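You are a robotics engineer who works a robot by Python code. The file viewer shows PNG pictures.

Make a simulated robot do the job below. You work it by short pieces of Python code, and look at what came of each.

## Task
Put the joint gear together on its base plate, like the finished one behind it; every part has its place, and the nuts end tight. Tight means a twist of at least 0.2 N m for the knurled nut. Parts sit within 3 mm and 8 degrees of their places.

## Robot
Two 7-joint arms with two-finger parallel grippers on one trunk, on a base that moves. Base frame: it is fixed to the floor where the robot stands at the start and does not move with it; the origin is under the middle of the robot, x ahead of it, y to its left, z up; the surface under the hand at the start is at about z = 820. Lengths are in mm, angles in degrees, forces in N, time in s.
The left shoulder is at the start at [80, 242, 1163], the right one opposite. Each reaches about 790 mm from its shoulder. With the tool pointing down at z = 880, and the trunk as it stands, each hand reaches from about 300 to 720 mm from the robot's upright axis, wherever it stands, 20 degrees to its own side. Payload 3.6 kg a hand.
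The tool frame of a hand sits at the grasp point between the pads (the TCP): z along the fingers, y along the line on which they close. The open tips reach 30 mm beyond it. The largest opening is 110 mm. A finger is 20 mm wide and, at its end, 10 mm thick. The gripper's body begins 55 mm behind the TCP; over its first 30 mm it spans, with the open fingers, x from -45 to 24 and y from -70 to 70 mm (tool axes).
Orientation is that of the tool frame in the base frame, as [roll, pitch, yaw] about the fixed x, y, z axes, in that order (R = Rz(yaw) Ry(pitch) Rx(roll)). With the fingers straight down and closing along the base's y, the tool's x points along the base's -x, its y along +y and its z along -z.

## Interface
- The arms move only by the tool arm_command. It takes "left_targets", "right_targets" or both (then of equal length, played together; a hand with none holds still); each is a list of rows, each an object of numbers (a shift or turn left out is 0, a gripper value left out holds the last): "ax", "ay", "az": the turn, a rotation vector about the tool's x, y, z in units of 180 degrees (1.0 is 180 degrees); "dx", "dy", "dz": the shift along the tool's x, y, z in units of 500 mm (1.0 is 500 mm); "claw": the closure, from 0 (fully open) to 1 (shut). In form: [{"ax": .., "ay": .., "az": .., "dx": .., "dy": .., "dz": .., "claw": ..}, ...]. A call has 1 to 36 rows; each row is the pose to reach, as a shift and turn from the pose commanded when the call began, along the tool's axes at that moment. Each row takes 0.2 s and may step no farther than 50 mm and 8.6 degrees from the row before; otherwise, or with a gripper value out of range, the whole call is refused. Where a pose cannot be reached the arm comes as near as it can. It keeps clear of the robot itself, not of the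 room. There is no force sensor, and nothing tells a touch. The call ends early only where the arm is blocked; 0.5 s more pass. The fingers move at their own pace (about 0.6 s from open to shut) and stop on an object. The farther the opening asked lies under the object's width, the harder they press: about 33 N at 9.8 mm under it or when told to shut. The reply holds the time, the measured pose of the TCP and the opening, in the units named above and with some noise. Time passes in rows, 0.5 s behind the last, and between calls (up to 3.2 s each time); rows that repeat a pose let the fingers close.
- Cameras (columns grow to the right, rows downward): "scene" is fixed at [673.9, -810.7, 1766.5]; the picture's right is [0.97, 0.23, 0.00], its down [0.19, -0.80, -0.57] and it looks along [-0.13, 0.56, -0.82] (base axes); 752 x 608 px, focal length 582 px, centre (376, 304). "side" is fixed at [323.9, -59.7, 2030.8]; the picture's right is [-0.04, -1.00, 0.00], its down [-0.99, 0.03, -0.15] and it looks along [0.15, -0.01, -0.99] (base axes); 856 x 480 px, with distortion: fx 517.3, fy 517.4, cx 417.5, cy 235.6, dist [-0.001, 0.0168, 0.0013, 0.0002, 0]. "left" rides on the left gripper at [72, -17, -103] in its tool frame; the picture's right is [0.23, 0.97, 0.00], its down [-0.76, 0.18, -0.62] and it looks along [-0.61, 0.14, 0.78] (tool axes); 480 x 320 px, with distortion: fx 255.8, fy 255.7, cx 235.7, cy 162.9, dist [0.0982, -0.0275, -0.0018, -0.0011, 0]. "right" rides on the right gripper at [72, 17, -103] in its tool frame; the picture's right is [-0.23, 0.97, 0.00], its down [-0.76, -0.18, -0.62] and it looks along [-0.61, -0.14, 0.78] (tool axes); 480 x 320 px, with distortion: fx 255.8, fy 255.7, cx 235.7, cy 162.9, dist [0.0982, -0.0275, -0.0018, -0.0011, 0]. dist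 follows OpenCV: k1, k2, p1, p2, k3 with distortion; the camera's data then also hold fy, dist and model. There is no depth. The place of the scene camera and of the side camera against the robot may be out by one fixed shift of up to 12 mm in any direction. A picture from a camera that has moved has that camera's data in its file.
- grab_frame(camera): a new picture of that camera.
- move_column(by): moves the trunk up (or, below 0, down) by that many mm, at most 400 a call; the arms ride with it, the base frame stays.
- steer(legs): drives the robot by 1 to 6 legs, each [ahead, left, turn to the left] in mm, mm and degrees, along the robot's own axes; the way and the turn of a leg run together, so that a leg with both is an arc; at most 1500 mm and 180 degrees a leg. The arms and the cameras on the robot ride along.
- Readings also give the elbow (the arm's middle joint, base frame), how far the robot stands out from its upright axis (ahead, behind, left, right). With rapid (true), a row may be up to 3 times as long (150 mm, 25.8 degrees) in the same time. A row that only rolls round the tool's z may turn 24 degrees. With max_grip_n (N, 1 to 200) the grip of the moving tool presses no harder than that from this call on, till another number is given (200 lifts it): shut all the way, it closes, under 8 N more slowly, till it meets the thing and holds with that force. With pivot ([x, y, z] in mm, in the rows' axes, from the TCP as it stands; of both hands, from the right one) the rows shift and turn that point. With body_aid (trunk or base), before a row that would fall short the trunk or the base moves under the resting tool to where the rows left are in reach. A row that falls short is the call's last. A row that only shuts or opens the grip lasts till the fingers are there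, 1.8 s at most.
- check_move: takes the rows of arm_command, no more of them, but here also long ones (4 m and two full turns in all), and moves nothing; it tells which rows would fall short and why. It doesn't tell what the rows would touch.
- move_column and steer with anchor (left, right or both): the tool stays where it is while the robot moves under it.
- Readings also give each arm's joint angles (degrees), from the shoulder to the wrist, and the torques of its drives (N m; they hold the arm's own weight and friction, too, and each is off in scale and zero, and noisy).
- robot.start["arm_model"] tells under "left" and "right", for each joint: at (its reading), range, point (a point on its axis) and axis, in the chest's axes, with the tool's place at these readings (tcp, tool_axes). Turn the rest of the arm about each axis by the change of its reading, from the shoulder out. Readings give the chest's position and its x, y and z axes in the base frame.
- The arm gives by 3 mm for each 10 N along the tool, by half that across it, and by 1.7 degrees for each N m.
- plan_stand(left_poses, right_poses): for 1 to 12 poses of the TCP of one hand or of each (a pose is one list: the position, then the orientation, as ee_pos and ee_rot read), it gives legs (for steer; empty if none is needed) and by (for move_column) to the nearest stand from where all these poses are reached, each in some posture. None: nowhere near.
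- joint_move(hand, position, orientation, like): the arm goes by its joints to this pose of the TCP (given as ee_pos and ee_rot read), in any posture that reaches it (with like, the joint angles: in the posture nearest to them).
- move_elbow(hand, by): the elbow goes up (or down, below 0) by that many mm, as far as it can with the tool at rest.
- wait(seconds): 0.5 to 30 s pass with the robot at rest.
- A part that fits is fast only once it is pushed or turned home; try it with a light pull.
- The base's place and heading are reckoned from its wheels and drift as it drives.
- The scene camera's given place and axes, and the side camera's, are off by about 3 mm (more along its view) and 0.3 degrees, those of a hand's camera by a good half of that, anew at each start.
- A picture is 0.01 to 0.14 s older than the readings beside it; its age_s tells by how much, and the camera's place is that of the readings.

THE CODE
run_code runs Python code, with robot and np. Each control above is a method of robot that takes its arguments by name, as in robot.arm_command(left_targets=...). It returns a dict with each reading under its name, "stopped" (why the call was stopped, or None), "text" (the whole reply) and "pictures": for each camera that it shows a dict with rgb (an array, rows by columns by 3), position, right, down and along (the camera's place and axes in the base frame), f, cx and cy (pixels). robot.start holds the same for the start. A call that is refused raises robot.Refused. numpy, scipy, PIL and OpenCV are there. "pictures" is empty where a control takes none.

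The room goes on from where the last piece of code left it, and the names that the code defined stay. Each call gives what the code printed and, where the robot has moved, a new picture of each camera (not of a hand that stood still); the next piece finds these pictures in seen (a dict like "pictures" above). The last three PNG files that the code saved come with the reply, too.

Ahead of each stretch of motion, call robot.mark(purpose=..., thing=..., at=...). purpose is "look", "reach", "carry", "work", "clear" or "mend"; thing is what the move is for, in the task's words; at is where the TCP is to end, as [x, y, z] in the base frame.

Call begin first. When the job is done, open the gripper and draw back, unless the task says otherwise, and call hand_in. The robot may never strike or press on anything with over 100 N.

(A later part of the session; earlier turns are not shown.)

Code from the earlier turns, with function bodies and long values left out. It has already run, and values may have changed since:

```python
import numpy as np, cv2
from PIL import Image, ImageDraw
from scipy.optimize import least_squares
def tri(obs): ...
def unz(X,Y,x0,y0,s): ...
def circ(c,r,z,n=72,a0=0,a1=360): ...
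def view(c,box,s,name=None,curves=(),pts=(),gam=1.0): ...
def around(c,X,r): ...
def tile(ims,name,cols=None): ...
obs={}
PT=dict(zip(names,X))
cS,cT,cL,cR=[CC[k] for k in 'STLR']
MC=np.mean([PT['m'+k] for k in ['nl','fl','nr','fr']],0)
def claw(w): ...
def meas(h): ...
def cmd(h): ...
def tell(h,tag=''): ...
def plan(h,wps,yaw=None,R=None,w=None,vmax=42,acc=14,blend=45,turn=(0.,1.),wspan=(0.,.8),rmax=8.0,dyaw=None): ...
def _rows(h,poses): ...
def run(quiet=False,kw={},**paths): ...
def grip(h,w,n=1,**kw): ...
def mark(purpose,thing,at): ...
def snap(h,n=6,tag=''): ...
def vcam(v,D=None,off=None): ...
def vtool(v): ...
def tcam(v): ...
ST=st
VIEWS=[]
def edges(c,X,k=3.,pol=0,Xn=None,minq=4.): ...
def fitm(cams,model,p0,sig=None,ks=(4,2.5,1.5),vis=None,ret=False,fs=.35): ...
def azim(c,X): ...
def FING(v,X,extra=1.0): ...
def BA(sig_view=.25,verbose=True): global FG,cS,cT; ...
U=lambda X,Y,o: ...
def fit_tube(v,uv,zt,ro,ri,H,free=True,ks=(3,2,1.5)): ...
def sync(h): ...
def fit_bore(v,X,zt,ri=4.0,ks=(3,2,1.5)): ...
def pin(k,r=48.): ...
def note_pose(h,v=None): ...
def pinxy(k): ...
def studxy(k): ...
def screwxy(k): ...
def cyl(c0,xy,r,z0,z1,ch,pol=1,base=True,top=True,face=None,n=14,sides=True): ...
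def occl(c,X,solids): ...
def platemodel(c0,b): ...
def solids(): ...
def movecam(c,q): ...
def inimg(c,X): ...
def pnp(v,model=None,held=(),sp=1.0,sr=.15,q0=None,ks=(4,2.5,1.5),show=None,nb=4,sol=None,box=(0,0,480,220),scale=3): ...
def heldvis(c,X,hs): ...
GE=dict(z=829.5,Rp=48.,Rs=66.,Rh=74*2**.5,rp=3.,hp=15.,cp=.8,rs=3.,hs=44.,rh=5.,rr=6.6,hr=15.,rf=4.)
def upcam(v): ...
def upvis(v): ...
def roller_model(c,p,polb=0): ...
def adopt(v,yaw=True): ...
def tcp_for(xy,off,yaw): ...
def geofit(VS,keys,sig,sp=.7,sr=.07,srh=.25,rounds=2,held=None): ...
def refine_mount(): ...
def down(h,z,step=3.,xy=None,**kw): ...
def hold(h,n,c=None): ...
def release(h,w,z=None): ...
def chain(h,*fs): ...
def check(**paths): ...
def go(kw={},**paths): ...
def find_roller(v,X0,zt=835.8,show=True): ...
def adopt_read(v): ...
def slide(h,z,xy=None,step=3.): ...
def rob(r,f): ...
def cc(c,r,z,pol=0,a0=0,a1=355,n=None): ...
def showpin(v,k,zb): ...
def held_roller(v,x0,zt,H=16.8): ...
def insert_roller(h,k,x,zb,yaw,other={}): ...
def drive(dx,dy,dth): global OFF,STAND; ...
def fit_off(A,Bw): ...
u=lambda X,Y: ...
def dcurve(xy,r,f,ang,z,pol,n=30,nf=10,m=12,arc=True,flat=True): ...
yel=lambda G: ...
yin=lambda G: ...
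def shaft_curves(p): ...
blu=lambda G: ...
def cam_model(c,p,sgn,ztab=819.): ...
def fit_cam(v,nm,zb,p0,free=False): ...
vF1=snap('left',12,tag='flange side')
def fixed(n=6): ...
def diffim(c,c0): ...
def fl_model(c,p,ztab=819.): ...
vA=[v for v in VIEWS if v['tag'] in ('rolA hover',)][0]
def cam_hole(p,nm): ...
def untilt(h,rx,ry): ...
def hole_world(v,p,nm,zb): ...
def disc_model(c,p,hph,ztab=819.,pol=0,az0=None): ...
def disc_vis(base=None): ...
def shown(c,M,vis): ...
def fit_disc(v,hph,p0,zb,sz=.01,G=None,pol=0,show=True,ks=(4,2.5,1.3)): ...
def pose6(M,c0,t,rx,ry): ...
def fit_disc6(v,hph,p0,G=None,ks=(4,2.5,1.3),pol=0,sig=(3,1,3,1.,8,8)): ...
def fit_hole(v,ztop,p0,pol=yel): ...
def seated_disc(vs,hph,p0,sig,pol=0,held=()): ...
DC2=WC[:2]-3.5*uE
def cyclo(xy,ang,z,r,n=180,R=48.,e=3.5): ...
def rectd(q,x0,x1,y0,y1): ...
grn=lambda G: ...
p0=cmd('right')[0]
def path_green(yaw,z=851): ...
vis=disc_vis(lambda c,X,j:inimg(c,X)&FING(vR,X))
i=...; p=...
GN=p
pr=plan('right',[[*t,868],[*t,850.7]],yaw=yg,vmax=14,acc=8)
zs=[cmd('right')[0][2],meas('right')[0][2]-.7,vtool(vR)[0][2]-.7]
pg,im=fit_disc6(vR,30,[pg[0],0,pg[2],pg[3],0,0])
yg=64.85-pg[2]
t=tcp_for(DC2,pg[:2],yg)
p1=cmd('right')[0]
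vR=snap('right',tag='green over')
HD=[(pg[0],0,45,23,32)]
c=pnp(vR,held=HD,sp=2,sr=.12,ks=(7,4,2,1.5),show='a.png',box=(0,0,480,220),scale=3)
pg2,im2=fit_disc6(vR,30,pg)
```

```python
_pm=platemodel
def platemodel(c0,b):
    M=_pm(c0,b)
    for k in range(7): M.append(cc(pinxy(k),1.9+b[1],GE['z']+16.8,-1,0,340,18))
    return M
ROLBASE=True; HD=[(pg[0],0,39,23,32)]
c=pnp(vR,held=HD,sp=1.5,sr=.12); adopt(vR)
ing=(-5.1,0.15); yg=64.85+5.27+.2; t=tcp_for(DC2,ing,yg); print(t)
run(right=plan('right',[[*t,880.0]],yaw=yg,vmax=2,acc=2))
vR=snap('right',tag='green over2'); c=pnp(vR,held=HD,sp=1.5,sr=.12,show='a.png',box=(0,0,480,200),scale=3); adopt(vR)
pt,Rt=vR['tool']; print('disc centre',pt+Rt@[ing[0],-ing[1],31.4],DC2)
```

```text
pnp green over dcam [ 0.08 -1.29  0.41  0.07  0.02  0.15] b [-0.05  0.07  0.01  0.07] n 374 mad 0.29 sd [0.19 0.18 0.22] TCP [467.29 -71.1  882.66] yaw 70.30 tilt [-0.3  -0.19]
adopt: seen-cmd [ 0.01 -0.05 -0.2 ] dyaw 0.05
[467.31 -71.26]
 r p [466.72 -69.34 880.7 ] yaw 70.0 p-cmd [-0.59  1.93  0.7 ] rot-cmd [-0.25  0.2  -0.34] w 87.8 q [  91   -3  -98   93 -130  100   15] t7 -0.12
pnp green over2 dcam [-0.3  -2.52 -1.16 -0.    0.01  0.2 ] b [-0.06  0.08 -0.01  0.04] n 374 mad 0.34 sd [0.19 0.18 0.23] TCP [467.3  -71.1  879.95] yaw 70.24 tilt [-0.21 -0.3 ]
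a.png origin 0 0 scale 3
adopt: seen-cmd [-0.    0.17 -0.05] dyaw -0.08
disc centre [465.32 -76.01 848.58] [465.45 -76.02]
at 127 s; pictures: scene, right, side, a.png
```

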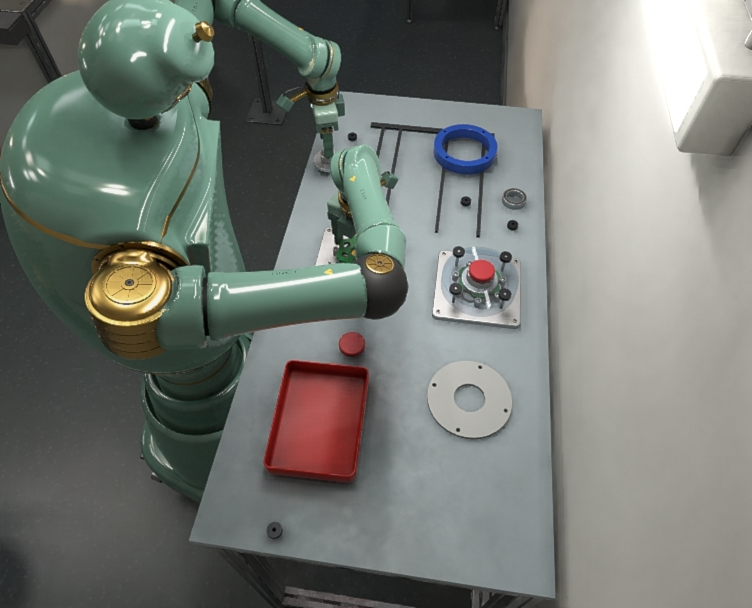

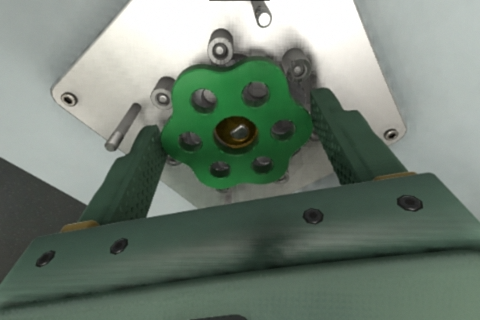

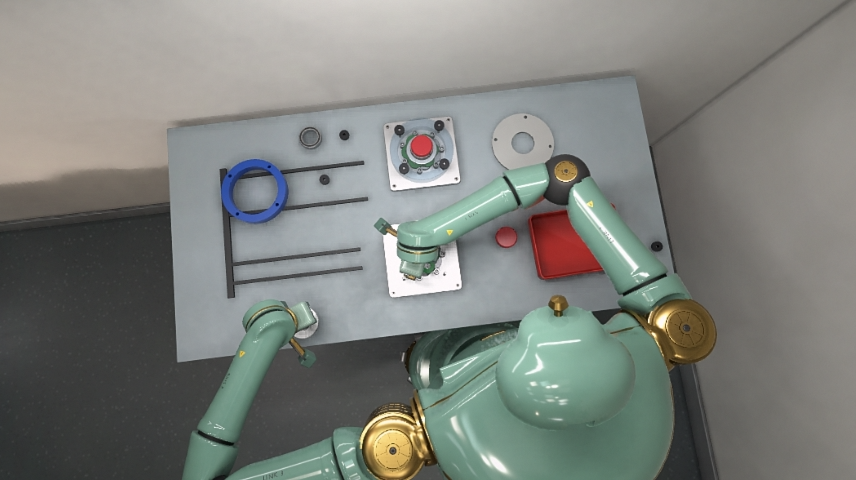

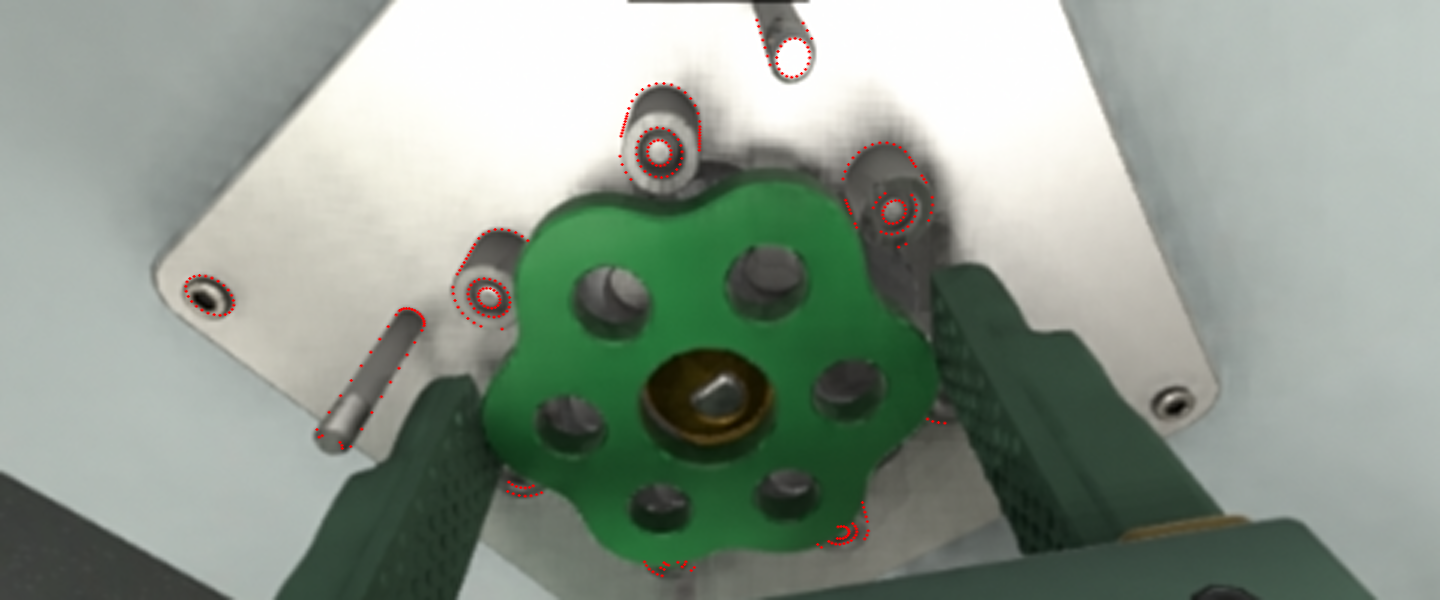

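```python
p0=cmd('right')[0]
down('right',875.0,1.3,xy=p0[:2]+[.1,0])
vR=snap('right',tag='green in'); c=pnp(vR,held=HD,sp=1.5,sr=.12); e=vR['tool'][0]-cmd('right')[0]; print(e)
pg2,im=fit_disc6(vR,30,pg,ks=(6,4,2.5,1.3)); ims=[im]
if e[2]<1.2 and abs(pg2[5])<2.5:
    down('right',866.8,2)
    vR=snap('right',tag='green seated'); c=pnp(vR,held=HD,sp=1.5,sr=.12); e=vR['tool'][0]-cmd('right')[0]; print(e)
    pg2,im=fit_disc6(vR,30,pg,ks=(6,4,2.5,1.3)); ims.append(im)
tile(ims,'a.png')
```

```text
r p [465.82 -69.23 875.5 ] yaw 70.1 p-cmd [-1.58  1.87  0.5 ] rot-cmd [-0.25  0.2  -0.16] w 87.8 q [  90   -3  -99   93 -130   99   15] t7 -0.09
pnp green in dcam [-0.02 -0.3   0.44 -0.08  0.03  0.16] b [-0.06  0.07 -0.03  0.02] n 407 mad 0.35 sd [0.18 0.17 0.22] TCP [466.77 -70.82 875.85] yaw 70.24 tilt [-0.21 -0.39]
[-0.63  0.28  0.85]
green in disc in tool [-5.07  0.12 -5.2  31.36 -0.1   0.11] 341 0.25
 r p [465.62 -70.63 872.1 ] yaw 70.0 p-cmd [-1.79  0.47  5.3 ] rot-cmd [-0.29 -0.21 -0.26] w 87.8 q [  90   -3  -99   92 -131   99   15] t7 -0.18
pnp green seated dcam [-1.53 -0.45 -0.24 -0.04  0.1   0.17] b [-0.07  0.04 -0.09  0.01] n 364 mad 0.35 sd [0.18 0.18 0.21] TCP [466.4  -71.26 870.9 ] yaw 70.17 tilt [ 0.13 -0.46]
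[-1.   -0.16  4.1 ]
green seated disc in tool [-5.09  0.14 -5.14 31.48 -0.07  0.22] 336 0.29
at 130 s; pictures: scene, right, side, a.png
```

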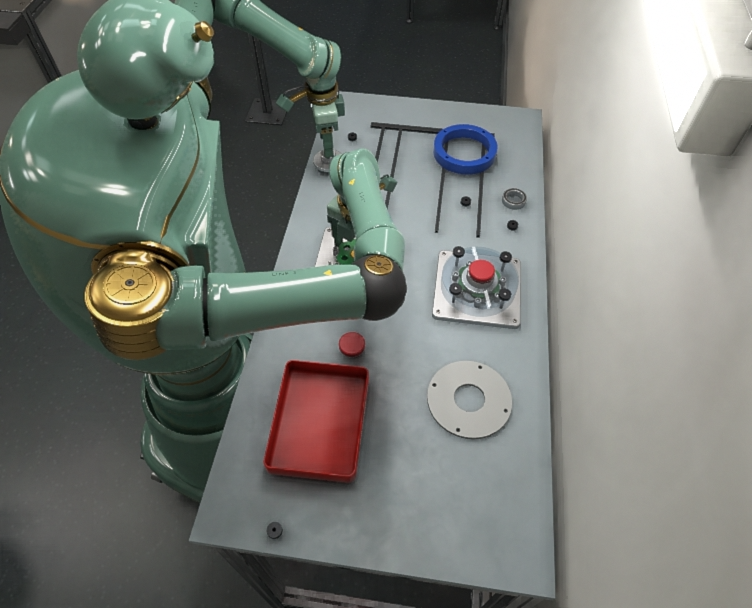

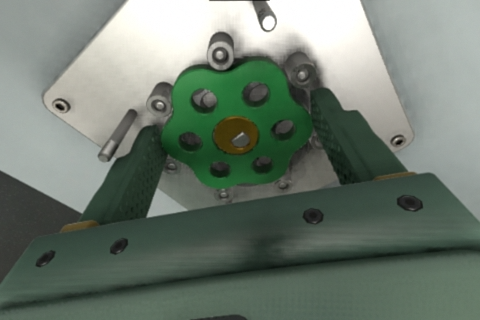

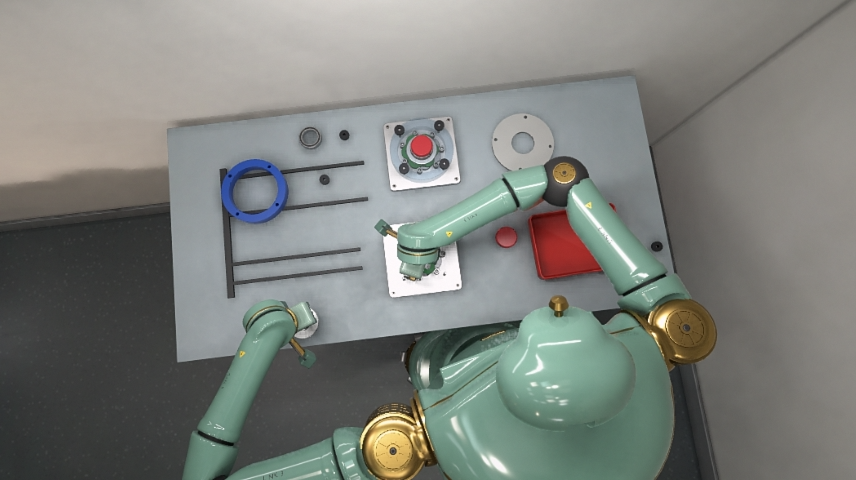

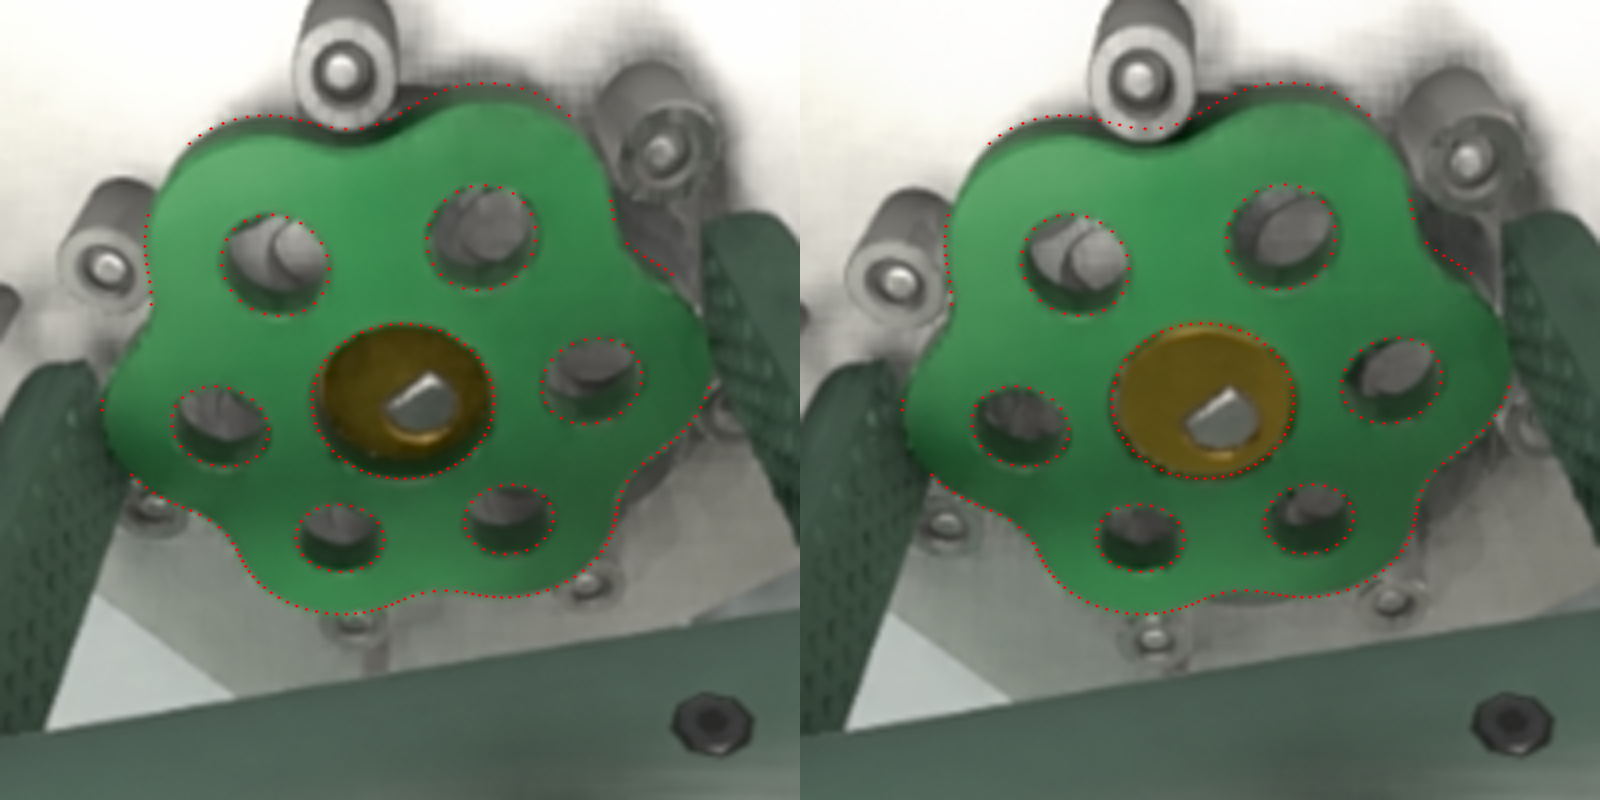

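```python
vGreenSeat=vR
V=lambda t,h='left':[v for v in VIEWS if v['tag']==t and v['h']==h][-1]
a_,b_=V('after drive'),V('rolD hover')
def mc(r,z,col): return (circ(MC,r,z,120),col)
tile([view(vcam(a_),(0,25,150,180),6,None,gam=.8),view(vcam(b_),(0,0,130,170),6,None,gam=.8)],'a.png')
s1,t1=fixed(8); view(s1,(420,115,540,215),9,'b.png',gam=.8)
```

```text
b.png origin 420 115 scale 9
at 130 s; pictures: a.png, b.png
```

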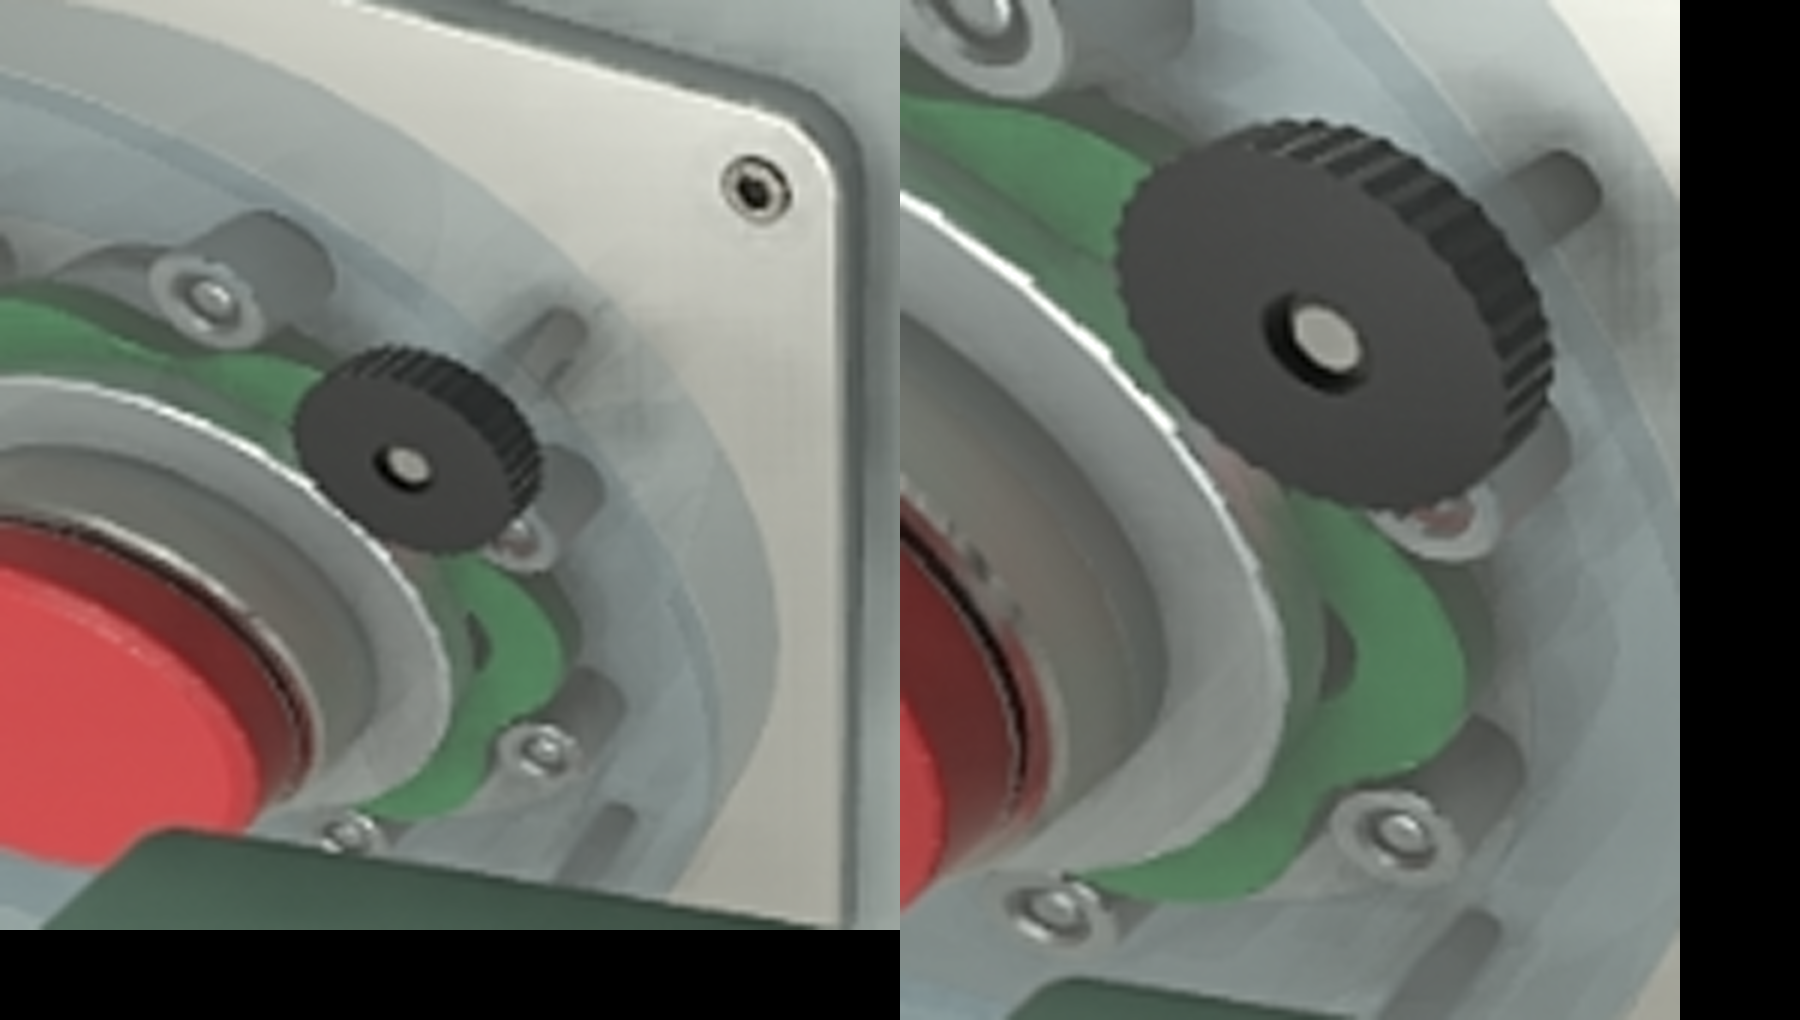

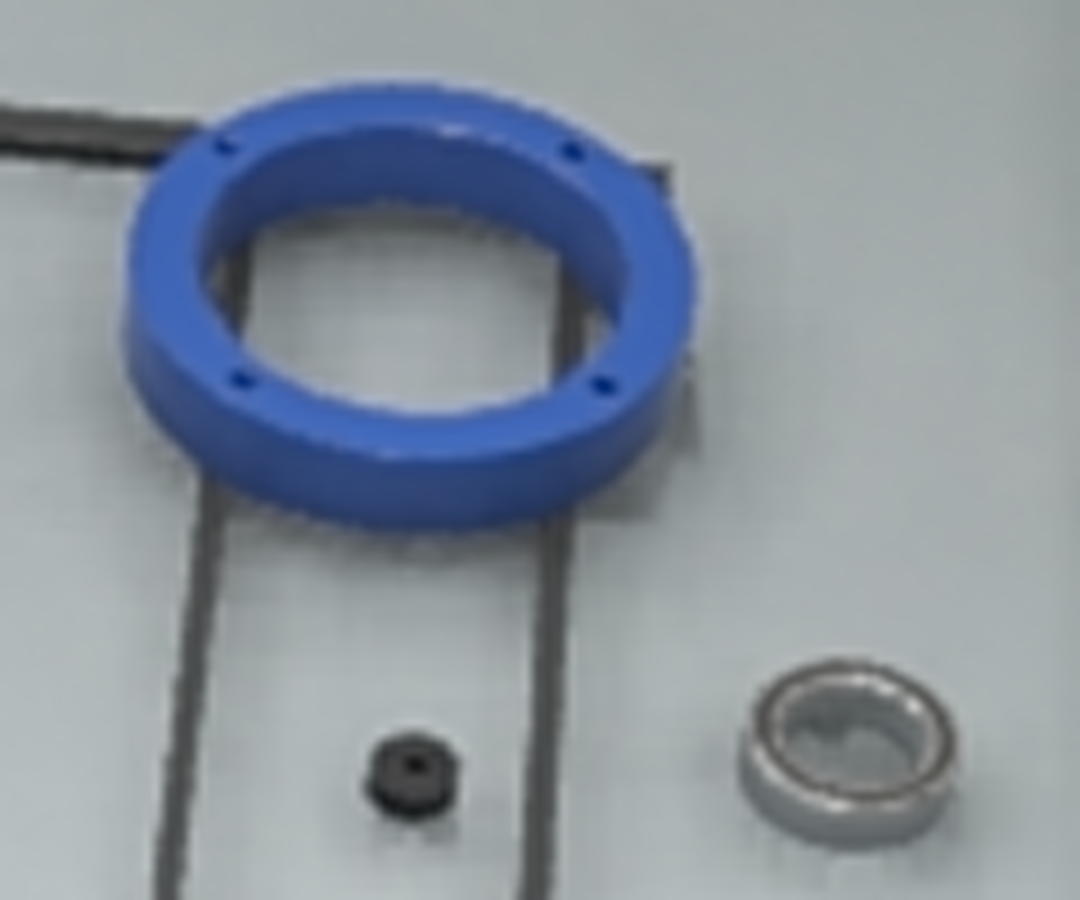

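```python
ca,cb=vcam(a_),vcam(b_)
def rz(pa,pb=(),z0=850,fixz=None):
    U=[(ca,unz(x,y,0,25,6)) for x,y in pa]+[(cb,unz(x-900,y,0,0,6)) for x,y in pb]
    f=lambda q:[np.hypot(*(c.onz(u,q[1] if fixz is None else fixz)[:2]-MC[:2]))-q[0] for c,u in U]
    s=least_squares(f,[40,z0]); return s.x.round(1), np.abs(s.fun).max().round(1)
print('ring bottom',rz([(20,5),(300,95),(560,245),(730,440),(778,640),(740,800),(680,885)],[(1550,0),(1675,195)]))
print('cover top edge',rz([(0,97),(200,185),(420,315),(600,500),(690,680),(700,800)],[(1310,0),(1480,180),(1620,400)]))
print('cover low edge',rz([(0,72),(200,160),(420,290),(690,610),(720,740)],[(1350,0),(1500,170)]))
print('flange top',rz([(20,378),(200,415),(310,480),(410,590),(450,700),(410,775)],[(905,195),(1050,300),(1180,430),(1280,640),(1270,770),(1150,855)]))
print('bearing low',rz([(10,447),(150,470),(280,545),(360,640),(375,710)],[(900,298),(1020,390),(1130,540),(1168,680)]))
print('bearing top outer',rz([(10,500),(130,525),(250,605),(318,720)],[(900,470),(990,580),(1060,720)]))
print('cap low',rz([(10,527),(120,552),(230,630),(297,730)],[(900,530),(970,630),(1005,740)]))
print('cap top',rz([(10,568),(110,605),(200,680),(255,780),(220,828)],[(900,690),(935,780),(940,830)]))
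print('nut top',tri([(ca,unz(403,468,0,25,6)),(cb,unz(1316-900,342,0,0,6))]),'stud top',tri([(ca,unz(408,464,0,25,6)),(cb,unz(1327-900,340,0,0,6))]))
# loose ring
bl=lambda G:np.abs(G[...,2]*.7-G[...,0]*1.0)
RC=np.mean([PT['b%d'%k] for k in range(4)],0); print(RC)
def ring_model(c,p):
    x,y,Ro,Ri,zb,zt=p; az=azim(c,[x,y]); xy=(x,y)
    return [cc(xy,Ro,zb,0,az-70,az+70,40),cc(xy,Ro,zt,0,az+100,az+260,40),cc(xy,Ri,zt,0,az-70,az+70,40),cc(xy,Ri,zb,0,az+115,az+245,40),cc(xy,Ro,zt,0,az-60,az+60,30),cc(xy,Ri,zt,0,az+120,az+240,30)]
cams=[s1,t1,vcam(VIEWS[0]),ca]
E0=[RC[0],RC[1],75,56,826,850.5]
class Multi:
    pass
def fit_multi(cams,modelc,p0,sig,ks,visf):
    n=[len(modelc(c,p0)) for c in cams]; own=np.repeat(np.arange(len(cams)),n)
    M=lambda p:sum([modelc(c,p) for c in cams],[])
    return fitm(cams,M,p0,sig,ks,vis=lambda c,X,j:(cams[own[j]] is c)*visf(c,X),ret=True)
vv={id(cams[2]):VIEWS[0],id(ca):a_}
p,i=fit_multi(cams,ring_model,E0,[3,3,3,3,5,5],(3,2,1.3),lambda c,X:(inimg(c,X)&FING(vv[id(c)],X)) if id(c) in vv else np.ones(len(X),bool)); print('ring',p,i['n'],i['mad']); RG=p
view(ca,(350,60,480,230),5,'a.png',[m[0] for m in ring_model(ca,p)])
```

```text
ring bottom (array([ 79.2, 835.7]), np.float64(2.5))
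cover top edge (array([ 75.4, 860.6]), np.float64(2.1))
cover low edge (array([ 77. , 858.8]), np.float64(1.2))
flange top (array([ 35.9, 853.1]), np.float64(1.0))
bearing low (array([ 27.7, 856. ]), np.float64(1.8))
bearing top outer (array([ 25.1, 867. ]), np.float64(0.8))
cap low (array([ 23.3, 870.1]), np.float64(0.8))
cap top (array([ 23.2, 879.1]), np.float64(1.1))
nut top (array([664.98, -44.15, 878.03]), [array([-0.14, -0.15]), array([0.2 , 0.31])]) stud top (array([664.92, -43.95, 877.1 ]), [array([-0.03, -0.03]), array([0.04, 0.06])])
[632.44 307.01 852.87]
ring [632.9  307.2   74.65  56.85 824.14 852.82] 732 0.2354584563095412
a.png origin 350 60 scale 5
at 130 s; pictures: a.png
```

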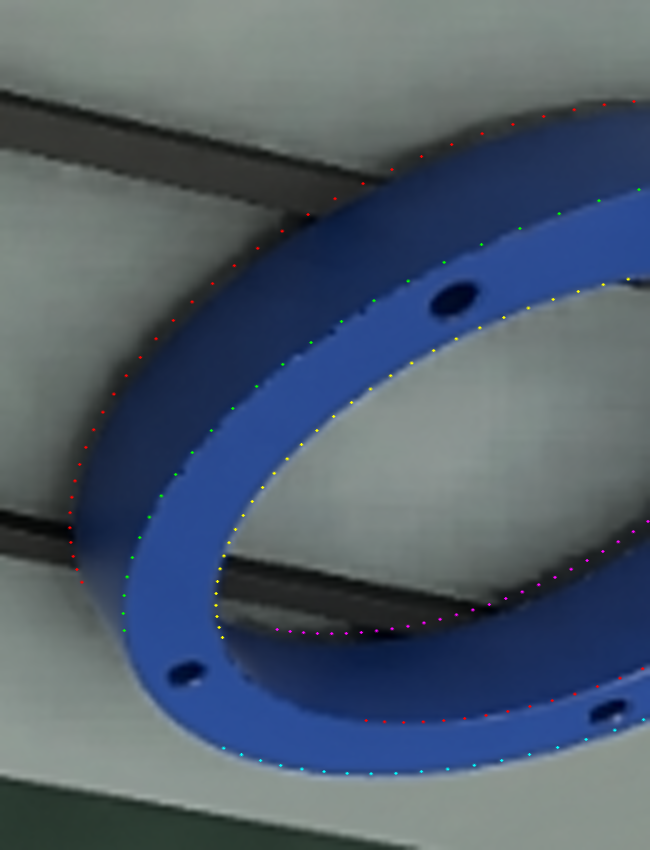

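```python
def nut_model(c,p):
    x,y,Ro,zt,zb,rh=p; az=azim(c,[x,y]); xy=(x,y)
    return [cc(xy,Ro,zb,1,az-70,az+70,24),cc(xy,Ro,zt,1,az+105,az+255,24),cc(xy,rh,zt,1,0,345,20),cc(xy,Ro-.3,zt,-1,az-55,az+55,16)]
vs=[V(t) for t in ('rolC hover','rolC low','rolD hover','rolD low')]+[VIEWS[0]]; cams=[vcam(v) for v in vs]; vv={id(c):v for c,v in zip(cams,vs)}
ims=[]
for v,c in zip(vs[1:4],cams[1:4]):
    p,i=fitm([c],lambda p:nut_model(c,p),[660,146,11.7,829,820,3],[9,9,1,.01,3,1],(6,4,2,1.3),vis=lambda c,X,j:inimg(c,X)&FING(v,X),ret=True); print(v['tag'],p,c.p)
    v['nb']=c.proj([p[0],p[1],829]); ims.append(view(c,around(c,[p[0],p[1],824],32),7,None,[m[0] for m in nut_model(c,p)],gam=.55))
print(tri([(vcam(v),v['nb']) for v in vs[1:4]]+[(cT,obs['nutB']['T']),(cS,obs['nutB']['S'])]))
sxy=MC[:2]+66*np.array([np.cos(np.radians(139.85)),np.sin(np.radians(139.85))])
for c in (ca,cb,vcam(V('rolC hover'))):
    p,i=fitm([c],lambda p:nut_model(c,p),[*sxy,11.7,875.5,866,3],[9,9,1,.01,3,1],(9,6,4,2,1.3),vis=lambda c,X,j:inimg(c,X),ret=True); print('model nut',p,sxy,c.p)
    ims.append(view(c,around(c,[p[0],p[1],871],45),5,None,[m[0] for m in nut_model(c,p)],gam=.55))
tile(ims,'a.png',3)
```

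```text
rolC low [661.64 147.4   12.04 829.   819.9    3.31] [555.2   37.71 957.86]
rolD hover [659.76 147.87  12.01 829.   820.04   3.24] [601.47  -1.16 991.27]
rolD low [660.4  148.21  12.16 829.   816.41   3.29] [599.06  -4.14 956.67]
(array([659.01, 145.52, 831.42]), [array([ 0.71, -0.54]), array([-0.25,  0.05]), array([ 0.5 , -0.11]), array([ 0.12, -0.35]), array([-0.09,  0.  ])])
model nut [666.57 -45.05  12.02 875.5  867.21  -1.77] [667.63 -45.75] [ 542.32   45.35 1058.37]
model nut [666.28 -45.02  12.03 875.5  866.96   3.39] [667.63 -45.75] [601.47  -1.16 991.27]
model nut [667.28 -46.64  11.12 875.5  866.86  -1.99] [667.63 -45.75] [554.8   39.01 987.96]
at 130 s; pictures: a.png
```

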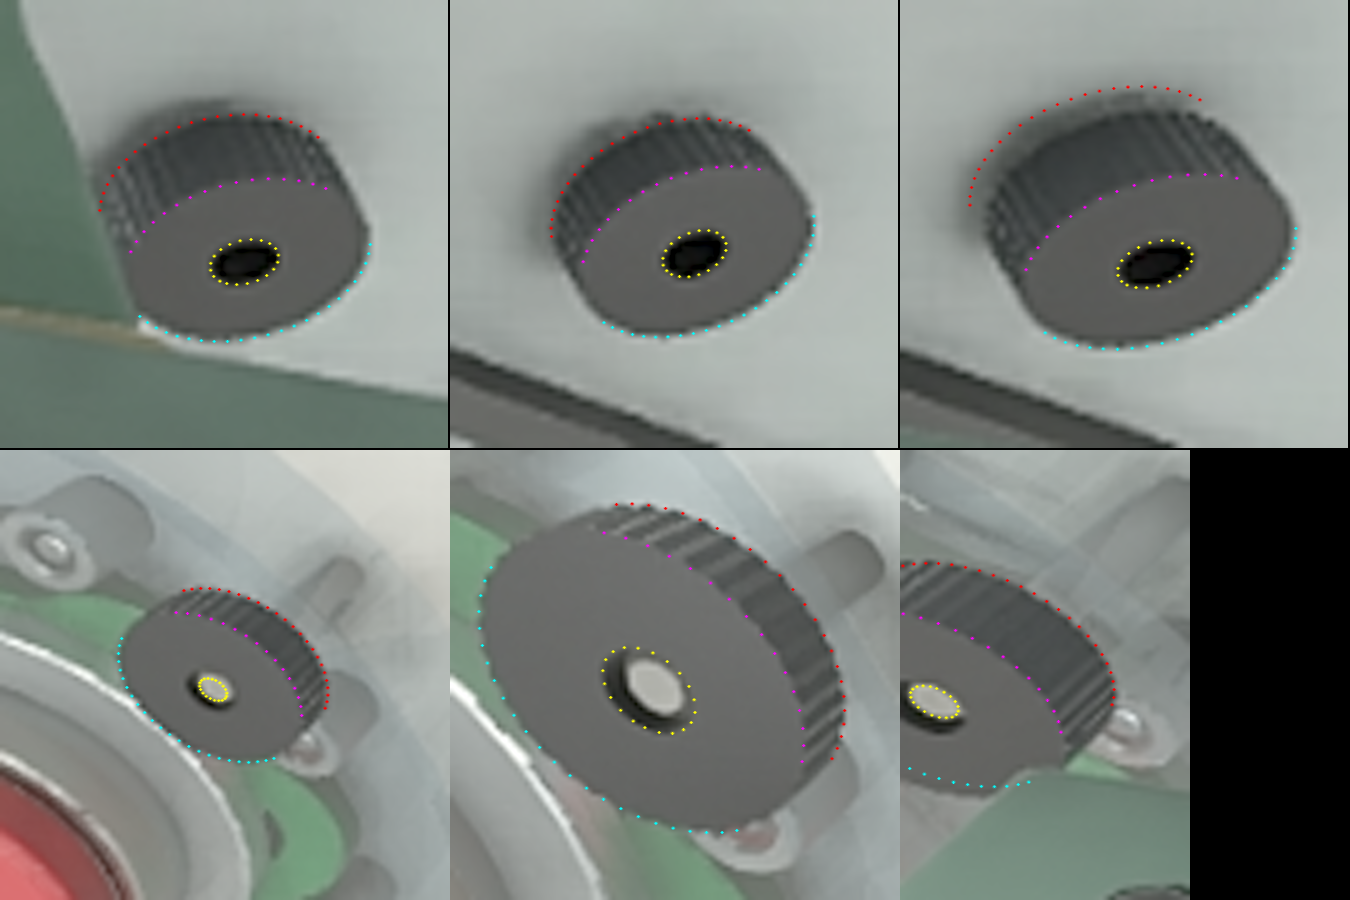

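```python
vF3=snap('left',8,tag='flange hover b')
def fl_model(c,p):
    x,y,Rf,zb,zt,Rb,zh,rb,Rt=p; az=azim(c,[x,y]); xy=(x,y)
    return [cc(xy,Rf-.1,zb+.2,0,az-70,az+70,30),cc(xy,Rf-.1,zt-.4,0,az+105,az+255,30),cc(xy,Rb,zt,1,az-70,az+70,20),cc(xy,Rt,zh-.6,0,az+120,az+240,20),cc(xy,rb,zh,1,0,350,30)]
vs=[vF1,vF3,vA]; cams=[vcam(v) for v in vs]
def flvis(v): 
    def f(c,X,p):
        return inimg(c,X)&FING(v,X)&occl(c,X,[(p[:2],17.5,p[4],p[6])])
    return f
# each view gets its own small shift, as its given place is noisy
def fit_views(vs,modelc,p0,sig,ks,visf,sv=.6):
    cams=[vcam(v) for v in vs]; n=len(p0); nn=[len(modelc(c,np.array(p0))) for c in cams]; own=np.repeat(np.arange(len(cams)),nn)
    def M(p):
        out=[]
        for i,c in enumerate(cams): d=p[n+3*i:n+3*i+3]; out+=[(X-d,Xn-d,pol) for X,Xn,pol in modelc(c,p[:n])]
        return out
    p,i=fitm(cams,M,np.r_[p0,np.zeros(3*len(vs))],np.r_[sig,[sv]*(3*len(vs))],ks,vis=lambda c,X,j:(cams[own[j]] is c)*visf(vs[own[j]],c,X),ret=True)
    return p[:n],[movecam(c,np.r_[p[n+3*k:n+3*k+3],0,0,0]) for k,c in enumerate(cams)],p[n:].reshape(-1,3),i
p0=np.array([324,197,36,835,841,18,858,8.2,17.3])
p,cams,d,i=fit_views(vs,fl_model,p0,[9,9,3,4,4,2,4,2,2],(7,5,3,2,1.3),lambda v,c,X:inimg(c,X)&FING(v,X)&occl(c,X,[(p0[:2],16,841,858)]))
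print(p,d,i['n'],i['mad']); FLG=p
tile([view(cams[0],(370,95,480,215),5,None,[m[0] for m in fl_model(cams[0],p)],gam=.6),view(cams[1],(172,22,292,142),5,None,[m[0] for m in fl_model(cams[1],p)],gam=.8),view(cams[2],(360,0,480,80),5,None,[m[0] for m in fl_model(cams[2],p)],gam=.8)],'a.png')
```

```text
[325.47 195.95  35.64 840.57 841.35  18.09 859.74   9.35  18.09] [[-0.51 -0.34 -0.18]
 [ 0.2   1.    0.23]
 [ 0.3  -0.64 -0.22]] 220 0.1349698559498859
at 130 s; pictures: a.png
```

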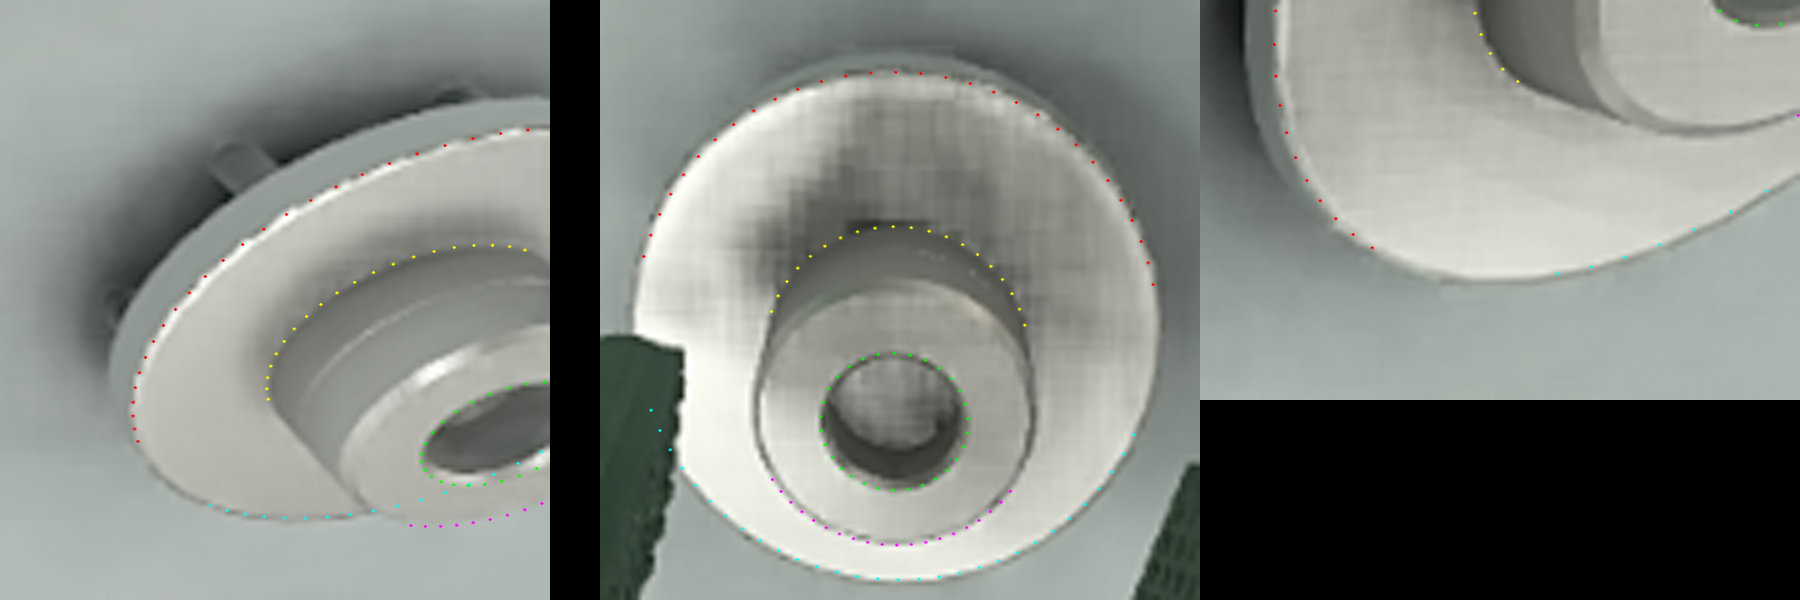

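```python
c=cams[0]; cF1=c
def unwrap(c,xy,r,a0,a1,z0,z1,sa=8,sz=14):
    A=np.radians(np.arange(a0,a1,1/sa)); Z=np.arange(z1,z0,-1/sz)
    X=np.stack(np.broadcast_arrays(xy[0]+r*np.cos(A)[None],xy[1]+r*np.sin(A)[None],Z[:,None]),-1); uv=c.proj(X).astype(np.float32)
    return cv2.remap(c.f32.astype(np.float32),uv[...,0],uv[...,1],cv2.INTER_CUBIC)
az=azim(c,FLG[:2]); print('azimuth of camera',az,c.p)
a0=round(az)-85; im=unwrap(c,FLG[:2],27.4,a0,a0+170,812,836); g=np.clip((im-15)/(130-15),0,1)**.7*255; g=g.astype(np.uint8).copy()
for a in range(-180,0,10):
    x=int((a-a0)*8)
    if 0<x<g.shape[1]: cv2.line(g,(x,0),(x,12),(255,0,0),1); cv2.putText(g,str(a),(x-14,26),0,.4,(255,0,0))
cv2.line(g,(0,int((836-819)*14)),(30,int((836-819)*14)),(255,0,0))
Image.fromarray(g).save('a.png')
row=im[int((836-825)*14):int((836-822.5)*14)].mean((0,2)); ang=a0+np.arange(len(row))/8
m=np.abs(ang-az)<25; print(np.c_[ang[m],row[m]][::8].round(1).tolist())
```

```text
azimuth of camera -69.05331667713807 [396.34  10.8  992.48]
[[-94.0, 39.8], [-93.0, 35.9], [-92.0, 34.6], [-91.0, 28.9], [-90.0, 30.6], [-89.0, 28.5], [-88.0, 24.6], [-87.0, 24.0], [-86.0, 21.0], [-85.0, 22.3], [-84.0, 20.5], [-83.0, 15.8], [-82.0, 14.1], [-81.0, 19.0], [-80.0, 36.9], [-79.0, 55.2], [-78.0, 53.6], [-77.0, 50.5], [-76.0, 50.2], [-75.0, 45.7], [-74.0, 45.0], [-73.0, 44.6], [-72.0, 45.0], [-71.0, 44.8], [-70.0, 45.8], [-69.0, 49.4], [-68.0, 49.7], [-67.0, 30.3], [-66.0, 10.8], [-65.0, 11.7], [-64.0, 12.7], [-63.0, 17.7], [-62.0, 19.8], [-61.0, 20.5], [-60.0, 21.4], [-59.0, 20.5], [-58.0, 19.9], [-57.0, 21.8], [-56.0, 21.4], [-55.0, 20.6], [-54.0, 18.5], [-53.0, 21.4], [-52.0, 25.1], [-51.0, 26.2], [-50.0, 28.1], [-49.0, 31.2], [-48.0, 33.8], [-47.0, 35.8], [-46.0, 36.1], [-45.0, 35.4]]
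at 130 s; pictures: a.png
```

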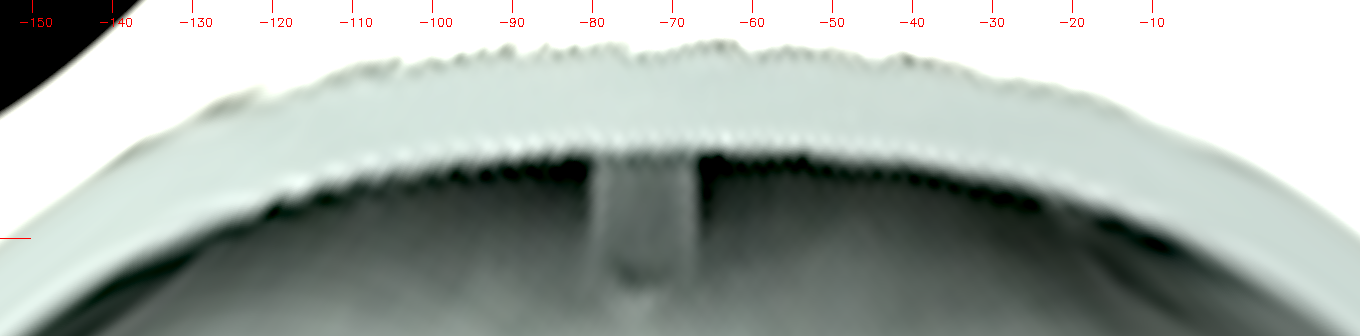

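```python
p0=cmd('right')[0]
pr=chain('right',lambda:[(np.array([p0[0]-.8,p0[1],870.6]),cmd('right')[1],claw(96))]*2,lambda:plan('right',[[p0[0]-.8,p0[1],955],[650,-290,955]],yaw=148,w=66,wspan=(.3,.8),blend=40,turn=(.2,.95)))
cF3=cams[1]; adopt_read(vF3); FLx=FLG[:2]-d[1][:2]   # flange in the frame of the hover view
pl=plan('left',[[*FLx,890],[*FLx,874.3]],yaw=205,vmax=12,acc=7)
mark('reach','output flange (left hand), while the right lets go of the green disc',[*FLx,874])
go(right=pr,left=pl)
vL=snap('left',tag='flange low'); zs=[cmd('left')[0][2],meas('left')[0][2]-.7,vtool(vL)[0][2]-.7]; print(zs)
def fl_tool(c,p):
    x,y,dz=p[:3]; az=azim(c,[x,y]); xy=(x,y); zt=dz; zh=dz+FLG[6]-FLG[4]
    return [cc(xy,p[3]-.15,zt-.3,-1,az-80,az+80,40),cc(xy,p[3]-.1,zt-.4,0,az+105,az+255,30),cc(xy,p[4],zt,1,az-50,az+50,20),cc(xy,p[5],zh-.6,0,az+130,az+230,20),cc(xy,p[6],zh,1,0,350,36)]
def fit_flange(v,p0,sz=1.,ks=(4,2.5,1.3)):
    c=upcam(v); b=upvis(v)
    p,i=fitm([c],lambda p:fl_tool(c,p),[*p0,FLG[2],FLG[5],FLG[8],FLG[7]],[4,4,sz,.1,.2,.3,.3],ks,vis=lambda c,X,j:inimg(c,X)&b(c,X,j,1.)&occl(c,X,[(np.array(p0[:2]),17,p0[2],p0[2]+18)]),ret=True)
    print(v['tag'],'flange in tool',p,i['n'],round(i['mad'],2)); return p,view(c,around(c,[p[0],p[1],p[2]+5],80),4,None,[m[0] for m in fl_tool(c,p)],gam=.8)
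pf,im=fit_flange(vL,[0,0,FLG[4]-np.mean(zs)]); tile([im],'a.png')
s1,t1=fixed(); view(s1,(315,225,400,290),10,'b.png')
```

```text
r p [ 648.45 -290.32  957.8 ] yaw 147.7 p-cmd [-1.55 -0.32  2.8 ] rot-cmd [-0.2   0.24 -0.32] w 66.7 q [ 112   39 -109  106 -111   92  -92] t7 -0.14
 l p [327.39 197.46 875.7 ] yaw -155.2 p-cmd [2.11 2.51 1.4 ] rot-cmd [ 0.13 -0.27 -0.22] w 56.1 q [  98   90 -110  131  101  -88   75] t7 0.07
[np.float64(874.2999999999997), np.float64(874.9999999999999), np.float64(874.0356251762087)]
flange low flange in tool [  0.58  -0.43 -33.63  35.61  17.96  18.01   9.33] 126 0.16
b.png origin 315 225 scale 10
at 133 s; pictures: scene, right, left, side, a.png, b.png
```

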